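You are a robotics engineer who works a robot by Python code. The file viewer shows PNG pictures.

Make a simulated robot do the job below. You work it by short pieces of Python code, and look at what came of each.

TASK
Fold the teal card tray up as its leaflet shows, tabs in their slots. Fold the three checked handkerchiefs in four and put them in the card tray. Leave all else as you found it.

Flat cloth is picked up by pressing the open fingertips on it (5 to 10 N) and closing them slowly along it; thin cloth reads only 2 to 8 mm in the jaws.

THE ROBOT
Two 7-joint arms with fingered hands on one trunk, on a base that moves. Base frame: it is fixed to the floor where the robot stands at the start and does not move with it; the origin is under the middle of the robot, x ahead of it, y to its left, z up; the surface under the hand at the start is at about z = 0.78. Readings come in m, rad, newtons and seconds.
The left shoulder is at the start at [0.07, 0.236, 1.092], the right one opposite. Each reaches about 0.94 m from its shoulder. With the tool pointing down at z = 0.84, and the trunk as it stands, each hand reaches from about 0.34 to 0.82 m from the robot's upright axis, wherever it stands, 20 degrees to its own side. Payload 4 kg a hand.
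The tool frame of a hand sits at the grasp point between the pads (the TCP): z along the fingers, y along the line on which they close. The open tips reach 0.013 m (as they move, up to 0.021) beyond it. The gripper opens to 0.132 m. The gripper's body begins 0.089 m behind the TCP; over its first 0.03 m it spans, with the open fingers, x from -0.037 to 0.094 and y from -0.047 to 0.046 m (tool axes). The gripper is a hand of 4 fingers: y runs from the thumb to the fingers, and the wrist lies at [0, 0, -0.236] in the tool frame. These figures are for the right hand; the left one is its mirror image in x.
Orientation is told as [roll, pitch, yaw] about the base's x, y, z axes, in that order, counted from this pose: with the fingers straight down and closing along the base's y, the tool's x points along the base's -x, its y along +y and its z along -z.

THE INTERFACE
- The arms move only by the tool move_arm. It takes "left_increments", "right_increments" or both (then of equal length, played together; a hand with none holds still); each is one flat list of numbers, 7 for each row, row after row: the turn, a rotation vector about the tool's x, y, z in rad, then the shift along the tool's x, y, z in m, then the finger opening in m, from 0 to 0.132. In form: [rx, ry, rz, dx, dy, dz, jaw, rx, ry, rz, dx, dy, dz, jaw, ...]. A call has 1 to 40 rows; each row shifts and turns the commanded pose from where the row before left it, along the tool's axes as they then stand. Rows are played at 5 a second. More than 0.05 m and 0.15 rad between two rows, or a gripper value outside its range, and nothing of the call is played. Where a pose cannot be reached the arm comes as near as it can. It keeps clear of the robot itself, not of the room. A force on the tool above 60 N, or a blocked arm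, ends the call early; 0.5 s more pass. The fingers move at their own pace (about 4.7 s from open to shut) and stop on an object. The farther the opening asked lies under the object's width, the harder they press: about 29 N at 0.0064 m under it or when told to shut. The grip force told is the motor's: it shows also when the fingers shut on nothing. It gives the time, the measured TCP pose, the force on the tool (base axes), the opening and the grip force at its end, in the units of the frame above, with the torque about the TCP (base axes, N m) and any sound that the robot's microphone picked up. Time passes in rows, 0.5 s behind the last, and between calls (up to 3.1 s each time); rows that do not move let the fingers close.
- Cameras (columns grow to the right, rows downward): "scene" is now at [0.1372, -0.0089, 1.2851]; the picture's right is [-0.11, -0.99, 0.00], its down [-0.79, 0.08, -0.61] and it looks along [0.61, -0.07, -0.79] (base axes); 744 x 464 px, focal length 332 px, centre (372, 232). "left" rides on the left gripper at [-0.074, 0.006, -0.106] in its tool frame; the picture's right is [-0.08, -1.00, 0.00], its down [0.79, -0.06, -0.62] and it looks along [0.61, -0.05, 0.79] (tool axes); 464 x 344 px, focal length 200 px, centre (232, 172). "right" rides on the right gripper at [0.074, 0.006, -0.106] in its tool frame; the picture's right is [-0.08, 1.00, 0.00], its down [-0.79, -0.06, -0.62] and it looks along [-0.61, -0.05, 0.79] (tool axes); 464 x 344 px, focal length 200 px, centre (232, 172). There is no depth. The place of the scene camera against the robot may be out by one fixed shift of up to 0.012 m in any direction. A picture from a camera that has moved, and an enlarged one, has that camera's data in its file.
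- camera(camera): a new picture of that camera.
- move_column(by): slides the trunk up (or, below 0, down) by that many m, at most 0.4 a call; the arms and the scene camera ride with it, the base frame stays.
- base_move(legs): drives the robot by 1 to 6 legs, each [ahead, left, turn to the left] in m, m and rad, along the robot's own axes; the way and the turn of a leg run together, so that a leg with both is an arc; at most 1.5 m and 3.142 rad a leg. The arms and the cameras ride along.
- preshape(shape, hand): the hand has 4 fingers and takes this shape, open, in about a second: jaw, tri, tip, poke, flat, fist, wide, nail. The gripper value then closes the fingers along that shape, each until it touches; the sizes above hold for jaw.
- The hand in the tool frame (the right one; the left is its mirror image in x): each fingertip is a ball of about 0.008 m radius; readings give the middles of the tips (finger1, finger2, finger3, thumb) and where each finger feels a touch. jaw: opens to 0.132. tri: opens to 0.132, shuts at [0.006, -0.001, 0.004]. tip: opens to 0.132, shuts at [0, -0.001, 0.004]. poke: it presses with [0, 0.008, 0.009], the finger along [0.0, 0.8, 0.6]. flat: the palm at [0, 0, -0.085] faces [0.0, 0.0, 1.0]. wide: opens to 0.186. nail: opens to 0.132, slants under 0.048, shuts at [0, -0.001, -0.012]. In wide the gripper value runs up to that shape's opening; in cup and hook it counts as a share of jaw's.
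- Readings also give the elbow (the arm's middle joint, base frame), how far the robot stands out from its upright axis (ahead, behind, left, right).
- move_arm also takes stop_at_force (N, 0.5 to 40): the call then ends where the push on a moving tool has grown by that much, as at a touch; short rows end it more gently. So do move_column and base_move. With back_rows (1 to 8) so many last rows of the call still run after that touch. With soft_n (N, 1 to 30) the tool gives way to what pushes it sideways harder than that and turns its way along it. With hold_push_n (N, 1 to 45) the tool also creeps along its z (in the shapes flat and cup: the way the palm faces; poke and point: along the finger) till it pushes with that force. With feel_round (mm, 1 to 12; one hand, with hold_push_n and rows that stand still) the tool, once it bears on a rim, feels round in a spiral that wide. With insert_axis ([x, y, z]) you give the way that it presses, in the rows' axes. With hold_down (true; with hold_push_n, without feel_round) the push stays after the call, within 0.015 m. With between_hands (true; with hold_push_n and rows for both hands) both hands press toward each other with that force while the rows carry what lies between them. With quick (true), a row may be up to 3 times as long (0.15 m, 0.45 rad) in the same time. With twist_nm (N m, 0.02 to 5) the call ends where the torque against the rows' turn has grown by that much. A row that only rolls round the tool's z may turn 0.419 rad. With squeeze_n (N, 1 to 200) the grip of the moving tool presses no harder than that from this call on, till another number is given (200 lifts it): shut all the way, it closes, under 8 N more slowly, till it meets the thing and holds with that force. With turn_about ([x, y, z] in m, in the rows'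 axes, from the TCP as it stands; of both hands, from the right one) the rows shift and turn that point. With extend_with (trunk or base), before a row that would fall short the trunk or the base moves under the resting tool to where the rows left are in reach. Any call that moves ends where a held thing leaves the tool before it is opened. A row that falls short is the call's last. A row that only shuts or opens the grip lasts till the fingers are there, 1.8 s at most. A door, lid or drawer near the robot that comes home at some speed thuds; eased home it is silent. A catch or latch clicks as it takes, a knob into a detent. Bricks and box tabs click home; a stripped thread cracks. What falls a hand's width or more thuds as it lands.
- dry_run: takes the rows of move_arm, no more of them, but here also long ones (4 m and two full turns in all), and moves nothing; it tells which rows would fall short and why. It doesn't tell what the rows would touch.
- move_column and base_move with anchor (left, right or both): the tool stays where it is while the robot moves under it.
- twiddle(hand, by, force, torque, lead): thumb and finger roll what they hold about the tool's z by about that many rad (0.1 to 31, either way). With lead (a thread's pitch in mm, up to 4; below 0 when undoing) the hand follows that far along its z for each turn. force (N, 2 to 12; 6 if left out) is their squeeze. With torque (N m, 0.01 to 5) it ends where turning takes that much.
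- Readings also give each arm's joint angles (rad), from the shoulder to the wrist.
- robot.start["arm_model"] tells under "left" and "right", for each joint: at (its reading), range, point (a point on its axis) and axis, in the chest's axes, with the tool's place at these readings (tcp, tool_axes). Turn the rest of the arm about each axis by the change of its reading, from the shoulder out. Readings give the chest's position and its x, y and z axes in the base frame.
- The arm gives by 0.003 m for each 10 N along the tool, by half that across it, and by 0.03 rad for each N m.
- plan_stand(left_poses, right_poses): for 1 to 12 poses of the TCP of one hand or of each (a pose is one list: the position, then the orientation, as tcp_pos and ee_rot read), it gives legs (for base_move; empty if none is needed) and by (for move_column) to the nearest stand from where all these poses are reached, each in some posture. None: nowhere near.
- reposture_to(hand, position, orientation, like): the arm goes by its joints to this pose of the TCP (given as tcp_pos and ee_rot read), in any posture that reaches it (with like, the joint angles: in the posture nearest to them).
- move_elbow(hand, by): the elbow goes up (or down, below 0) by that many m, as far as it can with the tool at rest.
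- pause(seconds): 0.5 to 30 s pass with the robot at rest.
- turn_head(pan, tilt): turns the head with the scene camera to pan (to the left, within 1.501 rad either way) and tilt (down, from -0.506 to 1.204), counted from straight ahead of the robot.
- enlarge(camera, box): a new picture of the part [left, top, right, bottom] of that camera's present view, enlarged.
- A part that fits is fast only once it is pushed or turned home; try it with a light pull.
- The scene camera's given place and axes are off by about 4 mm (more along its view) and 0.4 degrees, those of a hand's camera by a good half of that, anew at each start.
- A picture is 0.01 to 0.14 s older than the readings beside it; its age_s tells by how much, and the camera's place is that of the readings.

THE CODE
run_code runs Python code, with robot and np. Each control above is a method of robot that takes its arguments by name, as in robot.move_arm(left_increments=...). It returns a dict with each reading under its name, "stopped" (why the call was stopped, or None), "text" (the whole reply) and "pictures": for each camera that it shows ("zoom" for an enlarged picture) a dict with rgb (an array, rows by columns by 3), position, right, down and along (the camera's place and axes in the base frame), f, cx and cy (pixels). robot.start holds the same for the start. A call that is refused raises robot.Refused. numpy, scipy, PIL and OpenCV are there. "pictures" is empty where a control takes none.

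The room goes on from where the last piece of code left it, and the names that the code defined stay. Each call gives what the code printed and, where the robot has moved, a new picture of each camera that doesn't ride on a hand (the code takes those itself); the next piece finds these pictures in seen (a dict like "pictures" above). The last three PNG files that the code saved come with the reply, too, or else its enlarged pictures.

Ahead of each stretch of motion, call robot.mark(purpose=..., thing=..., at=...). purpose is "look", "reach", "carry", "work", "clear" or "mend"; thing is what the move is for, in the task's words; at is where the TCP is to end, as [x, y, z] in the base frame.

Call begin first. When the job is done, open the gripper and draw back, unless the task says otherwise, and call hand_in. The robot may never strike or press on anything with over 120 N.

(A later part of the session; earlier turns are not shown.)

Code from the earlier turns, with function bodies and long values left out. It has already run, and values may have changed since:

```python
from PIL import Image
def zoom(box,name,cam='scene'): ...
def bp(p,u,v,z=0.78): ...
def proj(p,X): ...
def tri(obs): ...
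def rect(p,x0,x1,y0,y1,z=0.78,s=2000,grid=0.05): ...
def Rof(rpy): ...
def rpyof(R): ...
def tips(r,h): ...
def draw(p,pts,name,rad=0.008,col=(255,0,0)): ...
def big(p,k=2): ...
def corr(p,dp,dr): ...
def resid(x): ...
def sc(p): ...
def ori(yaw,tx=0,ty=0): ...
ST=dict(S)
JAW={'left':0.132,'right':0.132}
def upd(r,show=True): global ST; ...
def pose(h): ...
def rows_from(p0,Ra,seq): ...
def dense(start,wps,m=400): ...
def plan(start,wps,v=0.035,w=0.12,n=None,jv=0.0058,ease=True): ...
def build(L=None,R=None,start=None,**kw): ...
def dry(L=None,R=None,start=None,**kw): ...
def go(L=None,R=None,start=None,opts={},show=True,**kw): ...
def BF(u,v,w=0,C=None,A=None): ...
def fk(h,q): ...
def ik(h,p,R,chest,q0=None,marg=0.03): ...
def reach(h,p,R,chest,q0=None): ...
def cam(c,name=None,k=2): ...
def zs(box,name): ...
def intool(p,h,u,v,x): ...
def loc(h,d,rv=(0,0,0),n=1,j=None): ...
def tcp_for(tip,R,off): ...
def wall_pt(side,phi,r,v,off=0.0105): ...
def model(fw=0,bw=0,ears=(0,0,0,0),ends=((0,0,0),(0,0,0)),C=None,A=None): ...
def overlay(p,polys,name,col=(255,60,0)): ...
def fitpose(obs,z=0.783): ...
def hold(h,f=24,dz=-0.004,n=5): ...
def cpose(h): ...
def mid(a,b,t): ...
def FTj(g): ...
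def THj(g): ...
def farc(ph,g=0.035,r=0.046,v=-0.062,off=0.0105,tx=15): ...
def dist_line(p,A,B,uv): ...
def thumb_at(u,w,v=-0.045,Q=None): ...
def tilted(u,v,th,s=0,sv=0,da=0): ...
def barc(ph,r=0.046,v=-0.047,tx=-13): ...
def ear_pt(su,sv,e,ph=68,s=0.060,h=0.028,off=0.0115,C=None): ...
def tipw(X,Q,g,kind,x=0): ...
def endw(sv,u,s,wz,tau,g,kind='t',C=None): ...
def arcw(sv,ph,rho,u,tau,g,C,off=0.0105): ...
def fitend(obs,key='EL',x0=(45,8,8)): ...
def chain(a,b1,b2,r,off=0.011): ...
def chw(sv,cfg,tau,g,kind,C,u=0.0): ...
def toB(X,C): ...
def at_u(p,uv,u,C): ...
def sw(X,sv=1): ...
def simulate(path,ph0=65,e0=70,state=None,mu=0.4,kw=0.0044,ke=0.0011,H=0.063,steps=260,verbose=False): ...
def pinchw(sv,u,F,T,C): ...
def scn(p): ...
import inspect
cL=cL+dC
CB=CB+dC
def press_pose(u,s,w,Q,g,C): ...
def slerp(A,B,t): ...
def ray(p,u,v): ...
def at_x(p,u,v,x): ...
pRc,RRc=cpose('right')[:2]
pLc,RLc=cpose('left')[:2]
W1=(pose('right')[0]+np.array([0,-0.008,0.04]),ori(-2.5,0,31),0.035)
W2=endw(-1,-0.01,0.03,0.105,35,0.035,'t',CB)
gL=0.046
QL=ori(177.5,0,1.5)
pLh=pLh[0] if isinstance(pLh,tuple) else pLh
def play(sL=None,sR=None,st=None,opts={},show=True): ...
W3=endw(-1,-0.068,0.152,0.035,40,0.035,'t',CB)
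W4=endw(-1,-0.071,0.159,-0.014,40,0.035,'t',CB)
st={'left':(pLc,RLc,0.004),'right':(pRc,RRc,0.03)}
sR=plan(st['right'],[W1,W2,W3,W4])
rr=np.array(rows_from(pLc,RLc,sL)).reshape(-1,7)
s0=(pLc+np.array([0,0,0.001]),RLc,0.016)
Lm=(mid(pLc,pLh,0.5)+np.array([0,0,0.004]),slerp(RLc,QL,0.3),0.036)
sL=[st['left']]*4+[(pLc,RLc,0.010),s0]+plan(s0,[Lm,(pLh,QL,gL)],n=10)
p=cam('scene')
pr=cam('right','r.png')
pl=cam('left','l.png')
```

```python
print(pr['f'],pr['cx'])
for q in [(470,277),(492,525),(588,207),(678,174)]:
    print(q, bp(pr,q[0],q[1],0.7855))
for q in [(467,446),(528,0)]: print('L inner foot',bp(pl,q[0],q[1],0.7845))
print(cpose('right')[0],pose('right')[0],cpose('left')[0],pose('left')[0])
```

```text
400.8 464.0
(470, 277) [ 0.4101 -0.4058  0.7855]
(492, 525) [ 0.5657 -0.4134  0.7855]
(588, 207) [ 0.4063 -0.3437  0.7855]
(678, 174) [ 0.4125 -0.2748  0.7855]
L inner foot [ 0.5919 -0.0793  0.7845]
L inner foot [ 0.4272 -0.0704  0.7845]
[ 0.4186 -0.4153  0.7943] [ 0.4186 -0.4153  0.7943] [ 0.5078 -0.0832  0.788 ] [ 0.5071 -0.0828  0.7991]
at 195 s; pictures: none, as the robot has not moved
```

```python
AB=-2.8; CB=np.array([0.5035,-0.172,0.7855]); CS=np.array([0.502,-0.173,0.783]); cL=np.array([0.502,-0.174,0.7845])
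g=0.035
wp=[endw(-1,-0.069,0.140,-0.0155,40,g,'t',CB),
    endw(-1,-0.069,0.121,-0.0145,40,g,'t',CB),
    arcw(-1,8,0.119,-0.068,40,g,CB),
    arcw(-1,18,0.116,-0.060,40,g,CB),
    arcw(-1,30,0.112,-0.040,40,g,CB),
    arcw(-1,42,0.109,-0.018,39,g,CB),
    arcw(-1,52,0.107,-0.005,38,g,CB),
    chw(-1,(58,10,10,0.037),37,g,'t',CB,0.0)]
for W in wp: print(W[0], sw(toB(W[0]+W[1]@THj(g),CB),-1))
pRc,RRc=cpose('right')[:2]
d=dry(R=wp,start={'right':(pRc,RRc,g)})
```

```text
[ 0.4238 -0.3976  0.7901] [-0.069   0.14   -0.0155]
[ 0.4247 -0.3787  0.7911] [-0.069   0.121  -0.0145]
[ 0.4258 -0.377   0.8102] [-0.068   0.1193  0.0047]
[ 0.4341 -0.3717  0.8299] [-0.06    0.1136  0.0244]
[ 0.4546 -0.3613  0.851 ] [-0.04    0.1022  0.0454]
[ 0.4773 -0.3479  0.8689] [-0.018   0.088   0.0636]
[ 0.491  -0.3343  0.8813] [-0.005   0.0741  0.0764]
[ 0.4969 -0.3149  0.8994] [0.     0.0548 0.0947]
8 rows: every row is in reach
right fingertips at the last pose, as now bent (base frame): [[0.476, -0.292, 0.91], [0.499, -0.292, 0.909], [0.522, -0.294, 0.909], [0.496, -0.335, 0.879]]
at 195 s; pictures: scene
```

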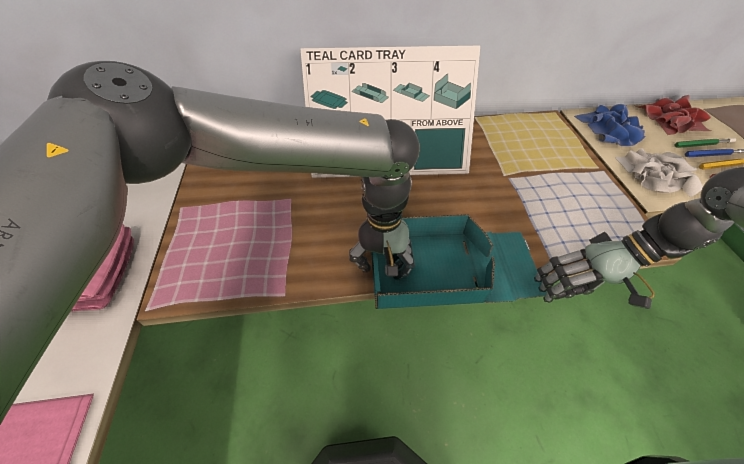

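```python
robot.mark(purpose='work',thing='teal card tray, fold the right end flap up',at=[float(x) for x in wp[-1][0]])
r=go(R=wp,start={'right':(pRc,RRc,g)},v=0.011)
print(sw(toB(tips(ST,'right')[3],CB),-1))
zs([400,190,580,320],'a.png'); pr=cam('right','r.png')
```

```text
t=200.5 stop=None
 l p=[ 0.5091 -0.0851  0.7987] rpy=[  0.    0.1 177.5] F=[1.5, -3.4, 20.3] gap=0.0461 gf=0.0
 r p=[ 0.4978 -0.3163  0.899 ] rpy=[37.3  2.  -2.5] F=[-0.3, -0.1, -0.3] gap=0.0337 gf=0.1
  | left_touch: [[-0.0229, 0.0314, 0.0135], [-0.0002, 0.0305, 0.0136], [0.0231, 0.0315, 0.014], -]
  | right joints allow a turn about the tool's z of: [2.443, -3.665]
[0.0007 0.0565 0.0939]
at 201 s; pictures: scene, a.png, r.png
```

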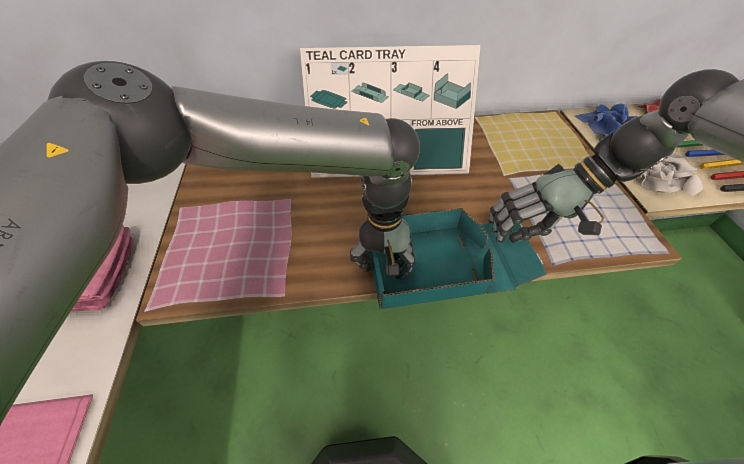

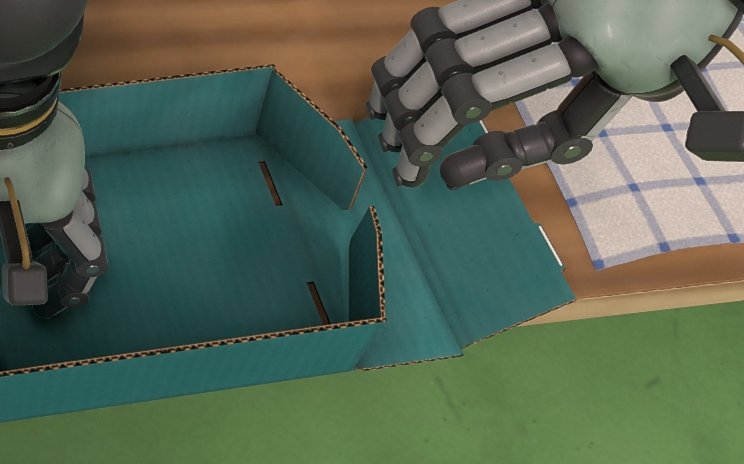

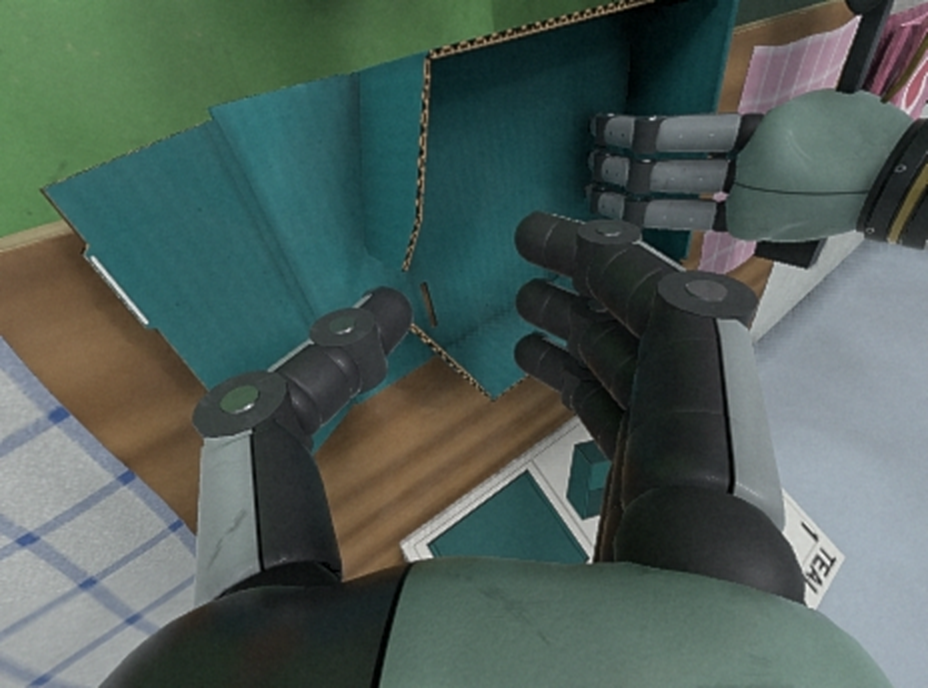

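```python
p=cam('scene')
Image.fromarray(rect(p,0.38,0.68,-0.48,-0.03,z=0.783,s=2500,grid=0.02)).save('a.png')
za=zs([455,225,555,305],'b.png')
zb=zoom([10,10,250,190],'c.png','right')
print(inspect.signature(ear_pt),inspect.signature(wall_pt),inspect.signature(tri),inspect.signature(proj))
M=model(90,90,(90,90,68,68),((90,90,90),(0,0,0)),CS,AB)
print(type(M)); 
for k in (M if isinstance(M,dict) else range(len(M))): print(k,np.round([toB(x,CS) for x in M[k]],4).tolist())
```

```text
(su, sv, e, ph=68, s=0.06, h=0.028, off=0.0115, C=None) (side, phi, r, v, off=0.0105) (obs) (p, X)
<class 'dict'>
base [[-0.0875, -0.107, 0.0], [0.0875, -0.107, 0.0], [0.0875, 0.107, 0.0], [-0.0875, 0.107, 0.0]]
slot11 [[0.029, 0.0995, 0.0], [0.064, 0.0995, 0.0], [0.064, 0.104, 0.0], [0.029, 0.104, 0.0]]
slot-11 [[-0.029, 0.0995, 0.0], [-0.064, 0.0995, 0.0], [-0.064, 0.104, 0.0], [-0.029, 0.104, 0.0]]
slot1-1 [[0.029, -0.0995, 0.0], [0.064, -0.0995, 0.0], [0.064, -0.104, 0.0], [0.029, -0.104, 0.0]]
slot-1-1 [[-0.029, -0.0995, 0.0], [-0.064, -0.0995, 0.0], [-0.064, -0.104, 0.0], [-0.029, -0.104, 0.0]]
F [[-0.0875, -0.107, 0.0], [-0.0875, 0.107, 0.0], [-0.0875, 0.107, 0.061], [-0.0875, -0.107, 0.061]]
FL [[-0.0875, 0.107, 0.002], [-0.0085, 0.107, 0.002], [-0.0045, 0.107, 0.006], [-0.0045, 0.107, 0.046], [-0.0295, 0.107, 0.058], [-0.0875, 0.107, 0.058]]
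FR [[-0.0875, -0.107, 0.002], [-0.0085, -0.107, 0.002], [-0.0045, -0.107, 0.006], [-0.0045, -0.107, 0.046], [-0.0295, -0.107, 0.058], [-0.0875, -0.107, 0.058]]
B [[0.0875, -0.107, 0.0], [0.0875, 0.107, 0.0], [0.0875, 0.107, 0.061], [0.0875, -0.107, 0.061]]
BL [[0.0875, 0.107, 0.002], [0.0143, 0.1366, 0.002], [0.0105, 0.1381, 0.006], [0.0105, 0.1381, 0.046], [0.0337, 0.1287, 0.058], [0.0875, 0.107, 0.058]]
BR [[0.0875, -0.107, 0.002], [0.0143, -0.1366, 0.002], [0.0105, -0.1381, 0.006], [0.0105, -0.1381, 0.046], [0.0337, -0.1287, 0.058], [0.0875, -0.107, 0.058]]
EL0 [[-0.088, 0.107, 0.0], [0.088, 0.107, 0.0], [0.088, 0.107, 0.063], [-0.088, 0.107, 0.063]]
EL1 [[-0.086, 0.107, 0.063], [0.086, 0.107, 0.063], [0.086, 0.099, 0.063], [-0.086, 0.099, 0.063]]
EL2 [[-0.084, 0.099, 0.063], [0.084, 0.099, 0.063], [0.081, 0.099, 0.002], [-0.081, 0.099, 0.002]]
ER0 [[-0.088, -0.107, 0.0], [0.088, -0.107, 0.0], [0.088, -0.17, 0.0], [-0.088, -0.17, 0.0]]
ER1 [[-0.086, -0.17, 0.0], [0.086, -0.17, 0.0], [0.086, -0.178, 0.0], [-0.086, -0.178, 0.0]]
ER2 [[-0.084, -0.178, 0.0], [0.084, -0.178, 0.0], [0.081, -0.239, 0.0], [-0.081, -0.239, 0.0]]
at 201 s; pictures: a.png, b.png, c.png
```

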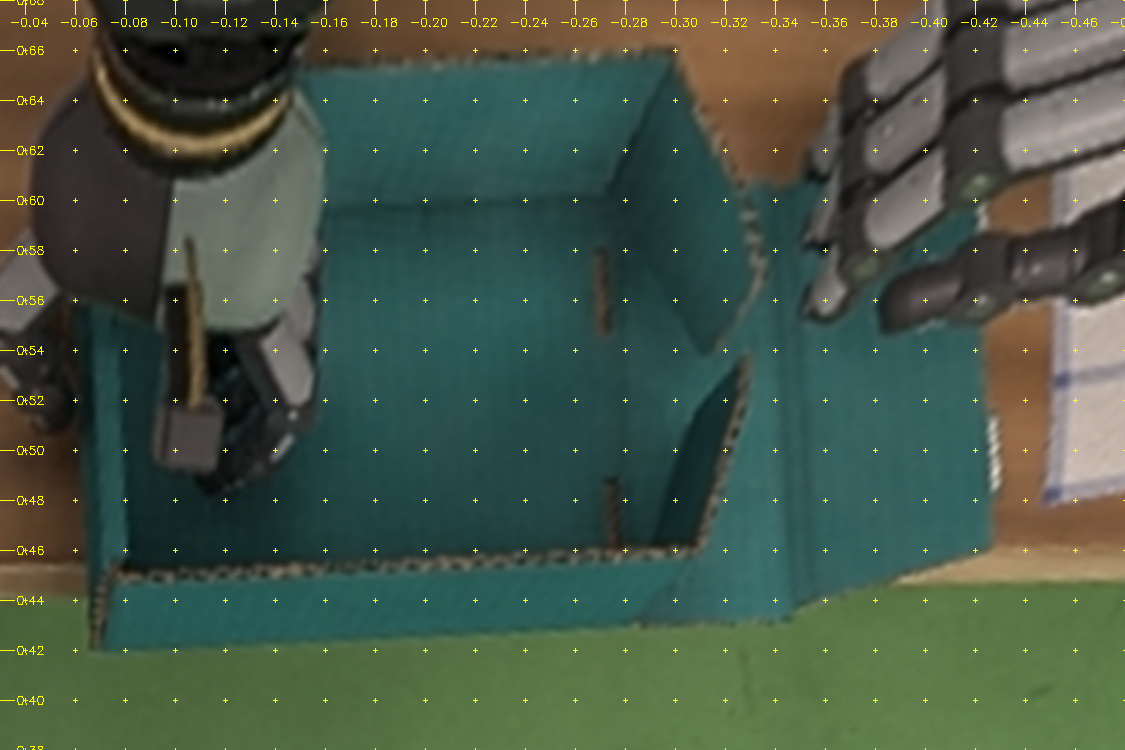

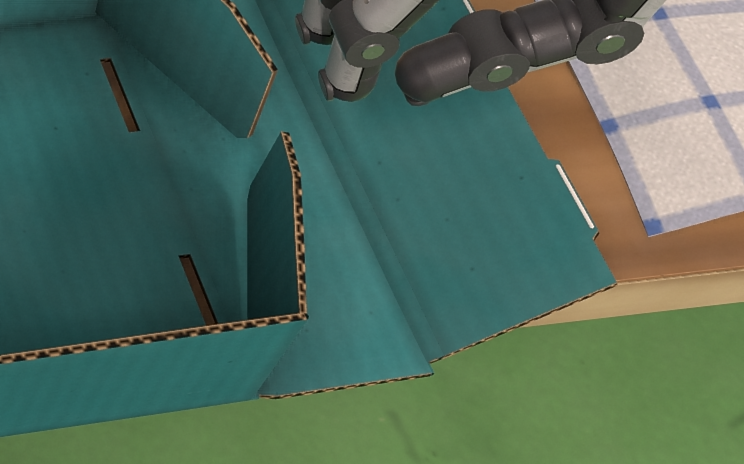

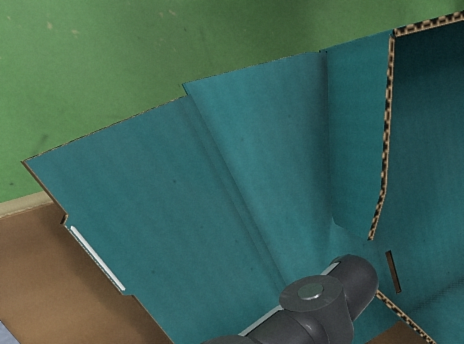

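```python
zaR=dict(za); zaR['position']=np.array(za['position'])+np.array([0.002,0.0015,0.0025])
P={}
for n,a,b in [('innerF',(617,285),(23,161)),('outerF',(432,375),(184,84)),('hingeF',(260,397),(324,51)),('cornerTop',(305,318),(393,33)),('earF tip',(286,132),(371,239)),('earF knee',(297,177),(383,190)),('slotB far',(105,60),(398,293)),('slotB near',(134,131),(389,251))]:
    t=tri([(zaR,*a),(zb,*b)]); P[n]=t[0] if isinstance(t,tuple) else t; print(n,t)
for n,a in [('slotF far',(185,256)),('slotB far',(105,60)),('slotB near',(134,131)),('hingeF',(260,397)),('outerF',(432,375))]: print(n,bp(zaR,*a,0.7855))
```

```text
innerF (array([ 0.3854, -0.3229,  1.1189]), [np.float64(0.13502095343012735), np.float64(0.05651368569424806)])
outerF (array([ 0.3495, -0.3127,  1.2498]), [np.float64(0.2318274025398566), np.float64(0.15181281979362216)])
hingeF (array([ 0.2217, -0.3989,  1.8026]), [np.float64(0.5760928815455659), np.float64(0.4432245860465394)])
cornerTop (array([-2.8099, -3.4027, 15.3802]), [np.float64(10.009233282418988), np.float64(7.466006182727189)])
earF tip (array([ 0.8588, -0.3391,  0.2466]), [np.float64(0.25181415130390183), np.float64(0.2998040885125257)])
earF knee (array([ 0.7765, -0.3022,  0.2755]), [np.float64(0.26742739727563086), np.float64(0.31053344672065064)])
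slotB far (array([ 0.7677, -0.273 ,  0.5346]), [np.float64(0.09734202287942667), np.float64(0.12044776185715377)])
slotB near (array([ 0.7532, -0.2688,  0.4605]), [np.float64(0.13176438604228424), np.float64(0.15634689577889155)])
slotF far [ 0.4907 -0.2729  0.7855]
slotB far [ 0.5821 -0.268   0.7855]
slotB near [ 0.5474 -0.2699  0.7855]
hingeF [ 0.4321 -0.2821  0.7855]
outerF [ 0.4339 -0.3449  0.7855]
at 201 s; pictures: none, as the robot has not moved
```

```python
def ray(p,u,v):
    d=np.array(p['along'])+np.array(p['right'])*(u-p['cx'])/p['f']+np.array(p['down'])*(v-p['cy'])/p['f']
    return np.array(p['position']), d/np.linalg.norm(d)
for n,a,b in [('innerF',(617,285),(23,161)),('outerF',(432,375),(184,84)),('hingeF',(260,397),(324,51)),('cornerTop',(305,318),(393,33)),('earF tip',(286,132),(371,239)),('earF knee',(297,177),(383,190)),('slotB far',(105,60),(398,293)),('slotB near',(134,131),(389,251))]:
    t=tri([(zaR,*a),(zb,*b)]); P[n]=t[0]; print(n,t[0],np.round(t[1],4))
```

```text
innerF [ 0.4432 -0.4005  0.8219] [0.0006 0.0006]
outerF [ 0.4345 -0.3446  0.7855] [0.0007 0.0007]
hingeF [ 0.4324 -0.2812  0.7868] [0.0009 0.0009]
cornerTop [ 0.4295 -0.2793  0.8458] [0. 0.]
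earF tip [ 0.5075 -0.3024  0.8352] [0.0006 0.0006]
earF knee [ 0.4833 -0.2955  0.8442] [0.0003 0.0003]
slotB far [ 0.583  -0.2686  0.7838] [0.0003 0.0003]
slotB near [ 0.5467 -0.2696  0.7861] [0.0002 0.0002]
at 201 s; pictures: none, as the robot has not moved
```

```python
AB=3.0; CB=np.array([0.5137,-0.170,0.7855]); CS=CB-np.array([0.002,0.0015,0.0025]); cL=CS+np.array([0,-0.003,0.0015])
def camtool(h):
    sg=1 if h=='right' else -1
    o=np.array([0.074*sg,0.006,-0.106]); 
    p=cam(h); P_,R_=pose(h)[:2]
    return dict(position=R_.T@(np.array(p['position'])-P_),right=R_.T@np.array(p['right']),down=R_.T@np.array(p['down']),along=R_.T@np.array(p['along']),f=p['f'],cx=p['cx'],cy=p['cy'])
cR_=camtool('right'); cL_=camtool('left')
print('R g=.034 thumb',at_x(cR_,388,312,0),at_x(cR_,342,327,0.010),at_x(cR_,239,400,0.011),' finger',at_x(cR_,537,237,0.023),at_x(cR_,608,232,0.032),at_x(cR_,707,292,0.033))
print('L g=.046 thumb',at_x(cL_,603,337,-0.010),at_x(cL_,711,422,-0.011),' finger',at_x(cL_,370,242,-0.023),at_x(cL_,293,236,-0.032),at_x(cL_,184,305,-0.033))
print('L g=.011 thumb',at_x(cL_,543,333,-0.010),at_x(cL_,655,402,-0.011),' finger',at_x(cL_,354,236,-0.032),at_x(cL_,246,295,-0.033))
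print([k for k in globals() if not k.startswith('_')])
```

```text
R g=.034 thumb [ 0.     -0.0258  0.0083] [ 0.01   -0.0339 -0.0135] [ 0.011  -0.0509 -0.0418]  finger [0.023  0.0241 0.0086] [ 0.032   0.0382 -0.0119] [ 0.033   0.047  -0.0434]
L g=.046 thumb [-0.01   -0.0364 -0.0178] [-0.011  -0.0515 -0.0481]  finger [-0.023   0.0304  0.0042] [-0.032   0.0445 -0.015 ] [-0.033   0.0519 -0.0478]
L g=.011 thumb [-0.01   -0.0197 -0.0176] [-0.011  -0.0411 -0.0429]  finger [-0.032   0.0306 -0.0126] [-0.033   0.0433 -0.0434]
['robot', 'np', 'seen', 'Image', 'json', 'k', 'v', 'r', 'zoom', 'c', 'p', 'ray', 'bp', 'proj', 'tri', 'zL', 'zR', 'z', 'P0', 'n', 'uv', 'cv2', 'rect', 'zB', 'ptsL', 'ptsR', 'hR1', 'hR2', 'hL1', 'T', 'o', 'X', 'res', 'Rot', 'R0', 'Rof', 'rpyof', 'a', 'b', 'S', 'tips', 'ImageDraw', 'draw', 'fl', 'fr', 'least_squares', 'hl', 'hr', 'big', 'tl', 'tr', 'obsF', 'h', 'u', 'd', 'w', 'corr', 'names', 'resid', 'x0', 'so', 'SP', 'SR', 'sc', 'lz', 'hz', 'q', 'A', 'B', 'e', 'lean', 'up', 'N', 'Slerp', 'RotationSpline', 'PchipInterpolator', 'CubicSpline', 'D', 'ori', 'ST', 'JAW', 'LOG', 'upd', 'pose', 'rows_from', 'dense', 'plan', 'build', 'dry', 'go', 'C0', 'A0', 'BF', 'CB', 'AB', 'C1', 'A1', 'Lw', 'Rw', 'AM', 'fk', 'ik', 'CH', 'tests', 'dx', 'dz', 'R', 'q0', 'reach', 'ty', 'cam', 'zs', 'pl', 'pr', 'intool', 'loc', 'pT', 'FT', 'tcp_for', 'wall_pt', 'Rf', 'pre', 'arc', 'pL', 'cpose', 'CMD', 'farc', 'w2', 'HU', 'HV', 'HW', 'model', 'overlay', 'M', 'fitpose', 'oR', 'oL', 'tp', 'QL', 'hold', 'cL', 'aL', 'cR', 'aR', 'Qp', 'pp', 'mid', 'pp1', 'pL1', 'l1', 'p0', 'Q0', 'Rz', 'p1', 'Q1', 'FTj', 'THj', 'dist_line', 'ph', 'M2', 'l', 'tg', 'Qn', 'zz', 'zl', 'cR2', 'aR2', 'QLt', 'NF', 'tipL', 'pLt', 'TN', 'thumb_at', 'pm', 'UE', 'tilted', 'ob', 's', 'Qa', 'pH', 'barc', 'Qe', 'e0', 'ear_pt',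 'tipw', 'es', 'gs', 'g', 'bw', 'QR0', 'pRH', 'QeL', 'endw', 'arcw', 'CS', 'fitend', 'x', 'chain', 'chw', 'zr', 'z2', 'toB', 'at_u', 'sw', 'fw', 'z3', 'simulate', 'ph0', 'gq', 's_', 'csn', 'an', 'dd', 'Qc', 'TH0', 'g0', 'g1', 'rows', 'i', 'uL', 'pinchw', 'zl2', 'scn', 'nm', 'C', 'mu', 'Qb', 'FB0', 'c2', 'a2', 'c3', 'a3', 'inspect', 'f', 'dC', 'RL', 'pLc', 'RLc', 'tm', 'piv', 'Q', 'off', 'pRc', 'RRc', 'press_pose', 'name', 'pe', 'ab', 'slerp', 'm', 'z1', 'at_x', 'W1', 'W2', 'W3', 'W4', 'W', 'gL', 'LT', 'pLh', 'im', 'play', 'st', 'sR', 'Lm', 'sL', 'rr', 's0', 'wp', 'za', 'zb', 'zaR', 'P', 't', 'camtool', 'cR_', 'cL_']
at 201 s; pictures: none, as the robot has not moved
```

```python
g=0.08
def show(wp):
    for W in wp: print(W[0].round(4),'g',round(W[2],3),'T',sw(toB(W[0]+W[1]@THj(W[2]),CB),-1).round(4),'F',sw(toB(W[0]+W[1]@FTj(W[2]),CB),-1).round(4))
def Tarc(a,rho=0.053,off=0.0095):
    a=np.radians(a); return (rho*np.cos(a)+off*np.sin(a), -0.0015+rho*np.sin(a)-off*np.cos(a))
wpA=[endw(-1,0,0.115,0.085,29,0.066,'t',CB),
     endw(-1,0,0.142,0.045,24.5,g,'t',CB),
     endw(-1,0,0.138,0.012,23.5,g,'t',CB),
     endw(-1,0,0.125,0.007,23.5,g,'t',CB),
     endw(-1,0,0.090,0.007,23.5,g,'t',CB)]
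wpB=[endw(-1,0,0.072,0.007,23.5,g,'t',CB),endw(-1,0,0.058,0.0075,23,g,'t',CB),endw(-1,0,*Tarc(27),20,g,'t',CB),endw(-1,0,*Tarc(42),27,g,'t',CB),
     endw(-1,0,*Tarc(60),40,0.086,'t',CB),endw(-1,0,*Tarc(78),54,0.09,'t',CB),endw(-1,0,*Tarc(89),68,0.09,'t',CB)]
show(wpA+wpB)
pRc,RRc=cpose('right')[:2]
d=dry(R=wpA+wpB,start={'right':(pRc,RRc,0.035)})
```

```text
[ 0.5231 -0.357   0.8943] g 0.066 T [-0.     0.115  0.085] F [-0.0005  0.0419  0.1243]
[ 0.5242 -0.3758  0.8544] g 0.08 T [0.    0.142 0.045] F [-0.0004  0.0533  0.0843]
[ 0.524  -0.3714  0.8207] g 0.08 T [-0.     0.138  0.012] F [-0.0004  0.0486  0.0497]
[ 0.5233 -0.3584  0.8157] g 0.08 T [-0.     0.125  0.007] F [-0.0004  0.0356  0.0447]
[ 0.5214 -0.3235  0.8157] g 0.08 T [-0.     0.09   0.007] F [-0.0004  0.0006  0.0447]
[ 0.5205 -0.3055  0.8157] g 0.08 T [0.    0.072 0.007] F [-0.0004 -0.0174  0.0447]
[ 0.5198 -0.2913  0.8158] g 0.08 T [-0.      0.058   0.0075] F [-0.0004 -0.0317  0.0444]
[ 0.5194 -0.2837  0.8201] g 0.08 T [-0.      0.0515  0.0141] F [-0.0003 -0.04    0.0463]
[ 0.5191 -0.2808  0.8382] g 0.08 T [0.     0.0457 0.0269] F [-0.0005 -0.0412  0.07  ]
[ 0.5184 -0.2743  0.8616] g 0.086 T [0.     0.0347 0.0396] F [-0.0012 -0.0449  0.105 ]
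[ 0.5175 -0.2687  0.8798] g 0.09 T [-0.      0.0203  0.0484] F [-0.0023 -0.0435  0.1342]
[ 0.517  -0.2708  0.8883] g 0.09 T [-0.      0.0104  0.0513] F [-0.0034 -0.0308  0.15  ]
21 rows: every row is in reach
right fingertips at the last pose, as now bent (base frame): [[0.493, -0.256, 0.907], [0.516, -0.255, 0.91], [0.539, -0.256, 0.91], [0.519, -0.277, 0.861]]
at 201 s; pictures: scene
```

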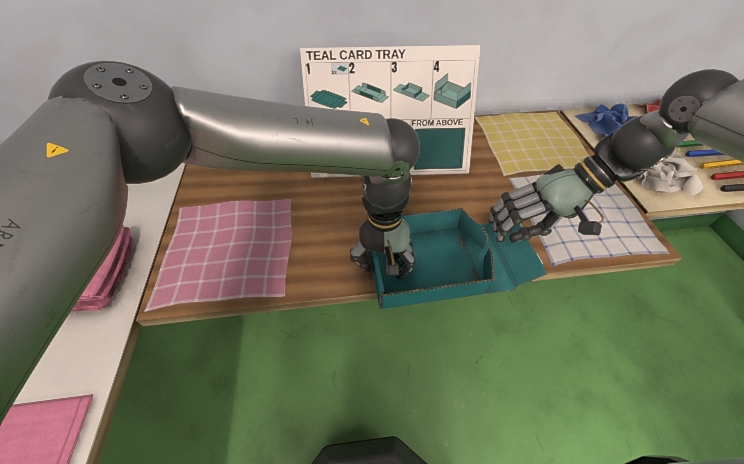

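```python
robot.mark(purpose='mend',thing='teal card tray, hold the right ears in and get the thumb under the end flap',at=[float(x) for x in wpA[-1][0]])
r=go(R=wpA,start={'right':(pRc,RRc,0.035)},v=0.018)
t=tips(ST,'right'); print([sw(toB(x,CB),-1).round(4) for x in t])
zs([420,200,580,310],'a.png'); pr=cam('right','r.png')
```

```text
t=204.0 stop=None
 l p=[ 0.5091 -0.085   0.7986] rpy=[  0.    0.4 177.3] F=[0.6, -1.9, 21.0] gap=0.0461 gf=0.0
 r p=[ 0.5218 -0.3251  0.817 ] rpy=[22.8 -1.3  2.8] F=[0.4, -3.7, 4.9] gap=0.0792 gf=0.0
  | left_touch: [[-0.0251, 0.0296, 0.014], [-0.0006, 0.0309, 0.0146], [0.0223, 0.0309, 0.0145], -]
  | right_touch: [-, -, -, [0.0033, -0.057, 0.0126]]
  | right joints allow a turn about the tool's z of: [2.618, -3.665]
[array([-0.0234,  0.0021,  0.0442]), array([-0.0003,  0.0022,  0.0444]), array([0.0229, 0.0031, 0.0447]), array([0.    , 0.0943, 0.0093])]
at 204 s; pictures: scene, a.png, r.png
```

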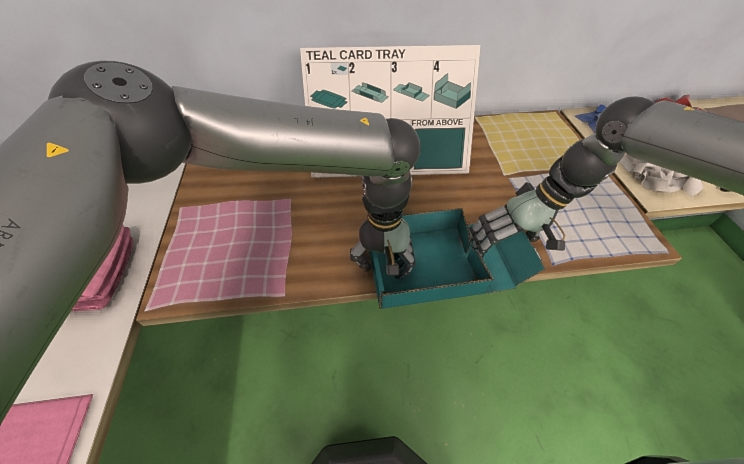

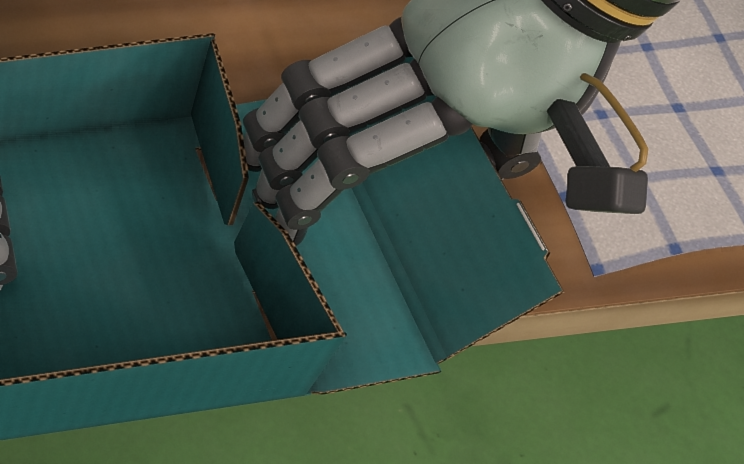

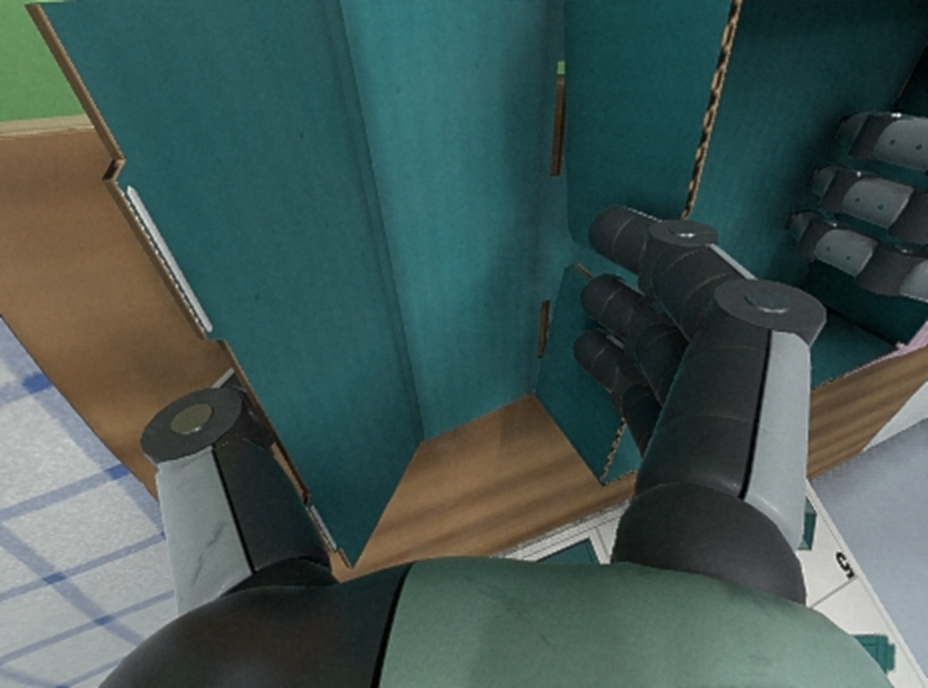

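```python
g=0.08
wpB=[endw(-1,0,0.085,0.0105,21.5,g,'t',CB),endw(-1,0,0.070,0.0108,21,g,'t',CB),endw(-1,0,0.058,0.0115,20.5,g,'t',CB),endw(-1,0,*Tarc(29,0.054),19,g,'t',CB)]
pRc,RRc=cpose('right')[:2]
robot.mark(purpose='work',thing='teal card tray, fold the right end wall up',at=[float(x) for x in wpB[-1][0]])
r=go(R=wpB,start={'right':(pRc,RRc,g)},v=0.006,opts={'stop_at_force':14})
t=tips(ST,'right'); print([sw(toB(x,CB),-1).round(4) for x in t])
zs([420,200,580,310],'a.png'); pr=cam('right','r.png')
```

```text
t=206.5 stop=None
 l p=[ 0.5088 -0.0806  0.7986] rpy=[ -0.6   0.2 177.3] F=[-0.5, 4.9, 22.3] gap=0.0503 gf=15.6
 r p=[ 0.5188 -0.2877  0.8228] rpy=[18.4 -0.9  2.9] F=[0.3, -11.3, 1.8] gap=0.0800 gf=11.2
  | left_touch: [[-0.0235, 0.0287, 0.0135], [-0.0001, 0.0264, 0.0144], [0.023, 0.0285, 0.0137], [0.0009, -0.0312, 0.0039]]
  | right_touch: [-, -, [-0.0282, 0.0542, 0.0075], [0.0, -0.047, 0.0038]]
  | right joints allow a turn about the tool's z of: [2.443, -3.84]
[array([-0.024, -0.035,  0.045]), array([-0.0001, -0.0346,  0.046 ]), array([ 0.0222, -0.0343,  0.0458]), array([-0.0005,  0.0608,  0.0175])]
at 207 s; pictures: scene, a.png, r.png
```

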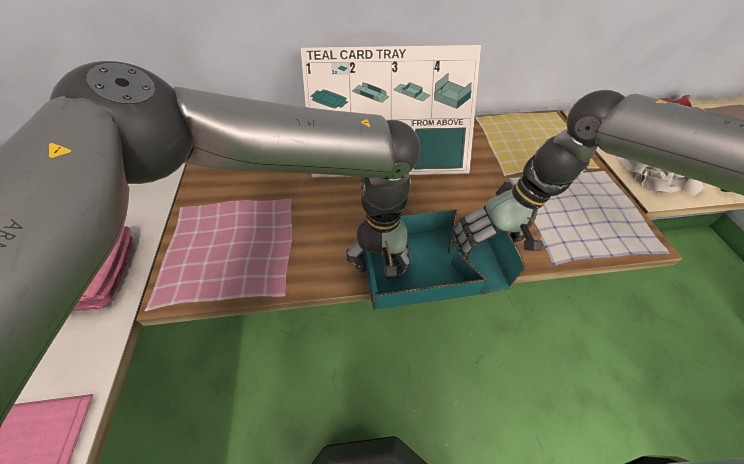

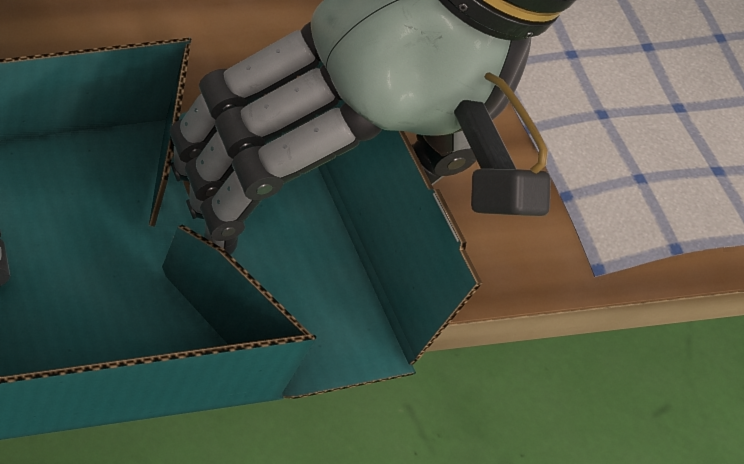

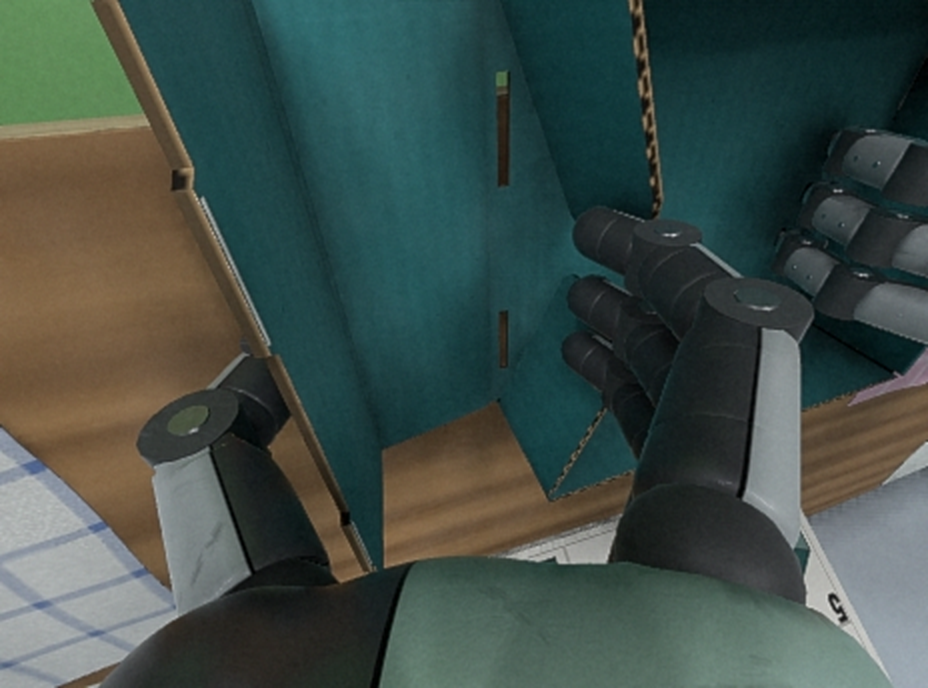

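```python
za=zs([440,225,540,305],'a.png'); zaR=dict(za); zaR['position']=np.array(za['position'])+np.array([0.002,0.0015,0.0025])
for n,q in [('slotF far',(503,185)),('slotF near',(503,72)),('slotB near',(503,311)),('slotB far',(504,367)),('hingeB',(499,401))]: print(n,bp(pr,*q,0.7855))
```

```text
slotF far [ 0.4897 -0.2593  0.7855]
slotF near [ 0.4554 -0.2607  0.7855]
slotB near [ 0.5451 -0.2572  0.7855]
slotB far [ 0.5794 -0.2554  0.7855]
hingeB [ 0.6033 -0.2573  0.7855]
at 208 s; pictures: a.png
```

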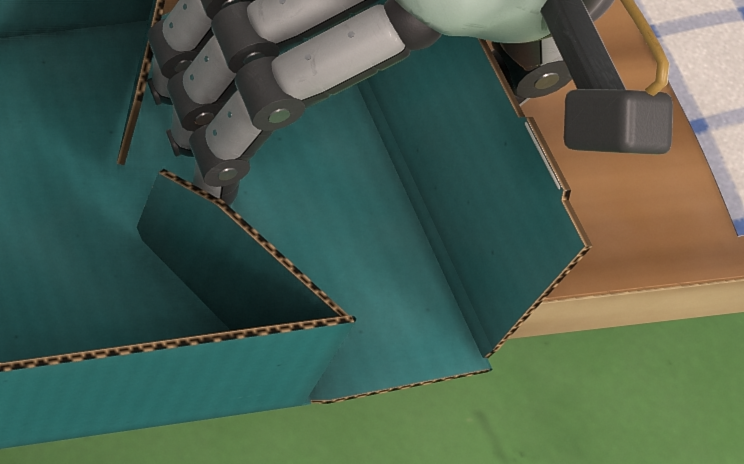

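```python
AB=2.4
smid=np.array([0.5174,-0.2582]); CB=np.array([smid[0]-0.1017*np.sin(np.radians(AB)),smid[1]+0.1017*np.cos(np.radians(AB)),0.7855]); print(CB)
CS=CB-np.array([0.002,0.0015,0.0025]); cL=CS+np.array([0,-0.003,0.0015])
def atu(p,q,u,C):
    o,d=ray(p,*q); n=np.array([np.cos(np.radians(AB)),np.sin(np.radians(AB)),0])
    X=o+d*((u-(o-C)@n)/(d@n)); return sw(toB(X,C),-1).round(4)
print('hinge',atu(zaR,(311,402),-0.088,CB),'outer',atu(zaR,(491,371),-0.088,CB),'ridge end',atu(zaR,(488,356),-0.084,CB),'edge',atu(zaR,(589,246),-0.081,CB))
print('R cam back: outer',atu(pr,(384,449),0.088,CB),'edge',atu(pr,(372,570),0.081,CB))
t=tips(ST,'right'); print([sw(toB(x,CB),-1).round(4) for x in t], cpose('right')[0],pose('right')[0])
pc,Rc=cpose('right')[:2]; print(sw(toB(pc+Rc@THj(0.08),CB),-1))
print([sw(toB(x,cL),1).round(4) for x in tips(ST,'left')])
```

```text
[ 0.5131 -0.1566  0.7855]
hinge [-0.088  -0.0008  0.0037] outer [-0.088   0.0631  0.0083] ridge end [-0.084   0.0624  0.012 ] edge [-0.081   0.0757  0.076 ]
R cam back: outer [0.088  0.062  0.0067] edge [0.081  0.075  0.0651]
[array([-0.0233, -0.0214,  0.045 ]), array([ 0.0006, -0.0212,  0.046 ]), array([ 0.0229, -0.0211,  0.0458]), array([0.0012, 0.0742, 0.0175])] [ 0.5187 -0.2852  0.8211] [ 0.5188 -0.2877  0.8228]
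[0.001  0.0669 0.0162]
[array([-0.0252, -0.0533,  0.0084]), array([-0.0018, -0.0538,  0.0088]), array([ 0.0217, -0.0582,  0.009 ]), array([0.0043, 0.0114, 0.0108])]
at 208 s; pictures: none, as the robot has not moved
```

```python
def pol(e,rho): e=np.radians(e); return (rho*np.cos(e),-0.0015+rho*np.sin(e))
wpC=[endw(-1,0,*pol(20,0.072),15,g,'t',CB),endw(-1,0,*pol(27,0.0755),9.5,g,'t',CB),endw(-1,0,*pol(35,0.078),4.5,g,'t',CB)]
show(wpC)
pRc,RRc=cpose('right')[:2]
r=go(R=wpC,start={'right':(pRc,RRc,g)},v=0.006,w=0.05)
t=tips(ST,'right'); print([sw(toB(x,CB),-1).round(4) for x in t])
za=zs([430,215,550,305],'a.png'); pr=cam('right','r.png')
```

```text
[ 0.5184 -0.2848  0.8252] g 0.08 T [-0.      0.0677  0.0231] F [-0.0001 -0.0263  0.0472]
[ 0.5184 -0.2831  0.8303] g 0.08 T [0.     0.0673 0.0328] F [-0.     -0.0286  0.0478]
[ 0.5182 -0.2788  0.8366] g 0.08 T [-0.      0.0639  0.0432] F [-0.     -0.0329  0.0498]
t=209.6 stop=None
 l p=[ 0.5091 -0.08    0.7969] rpy=[ -1.    0.3 177.5] F=[0.0, 5.5, 22.8] gap=0.0476 gf=6.3
 r p=[ 0.5183 -0.2778  0.838 ] rpy=[ 5.  -0.3  2.5] F=[0.1, -3.1, -0.7] gap=0.0786 gf=2.4
  | left_touch: [[-0.0244, 0.0219, 0.0126], [-0.0003, 0.0221, 0.0122], [0.0219, 0.0213, 0.0123], [0.0015, -0.0302, 0.0032]]
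  | right_touch: [-, -, [-0.0285, 0.0538, 0.0077], [-0.0001, -0.043, 0.0036]]
  | right joints allow a turn about the tool's z of: [2.094, -4.014]
[array([-0.0227, -0.0321,  0.0517]), array([-0.0001, -0.0325,  0.0518]), array([ 0.0226, -0.0316,  0.0515]), array([0.0003, 0.0652, 0.045 ])]
at 210 s; pictures: scene, a.png, r.png
```

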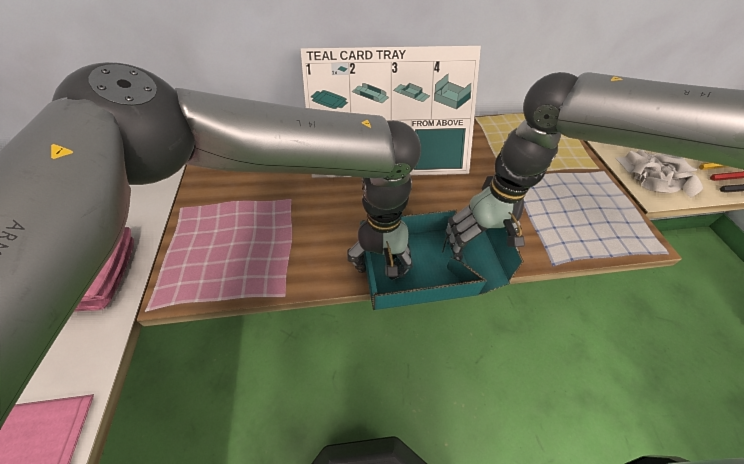

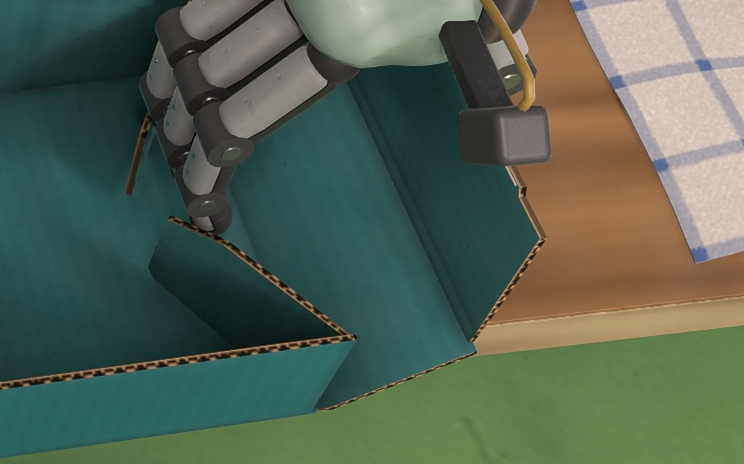

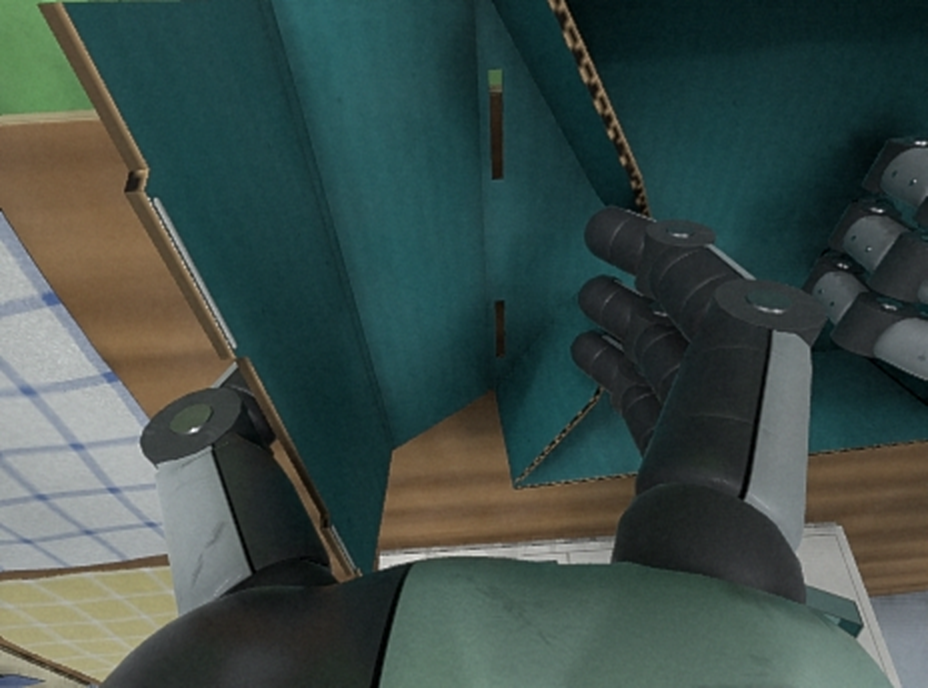

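```python
def toR(z):
    z=dict(z); z['position']=np.array(z['position'])+np.array([0.002,0.0015,0.0025]); return z
zaR=toR(za)
print('hinge',atu(zaR,(317,410),-0.088,CB),'outer',atu(zaR,(477,353),-0.088,CB),'ridge end',atu(zaR,(472,341),-0.084,CB),'edge',atu(zaR,(543,237),-0.081,CB))
print('R cam back: outer',atu(pr,(392,450),0.088,CB),'hinge',atu(pr,(495,391),0.088,CB))
for n,q in [('slotF far',(498,179)),('slotF near',(495,70)),('slotB near',(500,301)),('slotB far',(500,356))]: print(n,toB(bp(pr,*q,0.7855),CB))
print([sw(toB(x,cL),1).round(4) for x in tips(ST,'left')],cpose('left')[0])
```

```text
hinge [-0.088  -0.0006  0.0039] outer [-0.088   0.0545  0.0343] ridge end [-0.084   0.0533  0.0367] edge [-0.081   0.0576  0.1035]
R cam back: outer [0.088  0.0553 0.0308] hinge [ 0.088  -0.0015 -0.0015]
slotF far [-0.0277 -0.1013  0.    ]
slotF near [-0.0625 -0.1015  0.    ]
slotB near [ 0.0275 -0.1017  0.    ]
slotB far [ 0.0612 -0.1024  0.    ]
[array([-0.0238, -0.0463,  0.0088]), array([ 0.0003, -0.0484,  0.0093]), array([ 0.0223, -0.05  ,  0.009 ]), array([0.0045, 0.012 , 0.0093])] [ 0.5091 -0.0809  0.7867]
at 210 s; pictures: none, as the robot has not moved
```

```python
wpD=[endw(-1,0,*pol(44,0.079),5.5,g,'t',CB),endw(-1,0,*pol(55,0.0805),13,g,'t',CB),endw(-1,0,*pol(70,0.082),23,g,'t',CB),endw(-1,0,*pol(83,0.083),31,g,'t',CB),endw(-1,0,*pol(94,0.0835),37,g,'t',CB)]
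show(wpD)
pRc,RRc=cpose('right')[:2]
robot.mark(purpose='work',thing='teal card tray, fold the right end wall up',at=[float(x) for x in wpD[-1][0]])
r=go(R=wpD,start={'right':(pRc,RRc,g)},v=0.008,w=0.06)
t=tips(ST,'right'); print([sw(toB(x,CB),-1).round(4) for x in t])
za=zs([420,205,550,305],'a.png'); pr=cam('right','r.png')
```

```text
[ 0.5179 -0.2719  0.8476] g 0.08 T [-0.      0.0568  0.0534] F [-0.     -0.0398  0.0617]
[ 0.5175 -0.2628  0.8649] g 0.08 T [0.     0.0462 0.0644] F [-0.0001 -0.0486  0.0853]
[ 0.5167 -0.248   0.8839] g 0.08 T [-0.      0.028   0.0756] F [-0.0003 -0.0616  0.1125]
[ 0.516  -0.2337  0.895 ] g 0.08 T [0.     0.0101 0.0809] F [-0.0006 -0.0736  0.1299]
[ 0.5153 -0.221   0.9   ] g 0.08 T [ 0.     -0.0058  0.0818] F [-0.0008 -0.0839  0.1393]
t=212.6 stop=None
 l p=[ 0.5091 -0.0799  0.7972] rpy=[ -0.9   0.2 177.5] F=[-0.2, 5.7, 22.5] gap=0.0464 gf=2.2
 r p=[ 0.5156 -0.2214  0.9004] rpy=[36.5 -1.6  1.9] F=[0.5, -2.3, 1.9] gap=0.0794 gf=0.0
  | left_touch: [[-0.0232, 0.0224, 0.0121], [-0.0003, 0.0222, 0.0121], [0.0234, 0.022, 0.0118], [0.0017, -0.0298, 0.0047]]
  | right_touch: [-, -, -, [0.0044, -0.0542, 0.0129]]
  | right joints allow a turn about the tool's z of: [2.269, -3.84]
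[array([-0.0237, -0.0835,  0.1386]), array([-0.0007, -0.0839,  0.1396]), array([ 0.0229, -0.0836,  0.1401]), array([ 0.0009, -0.0043,  0.0822])]
at 213 s; pictures: scene, a.png, r.png
```

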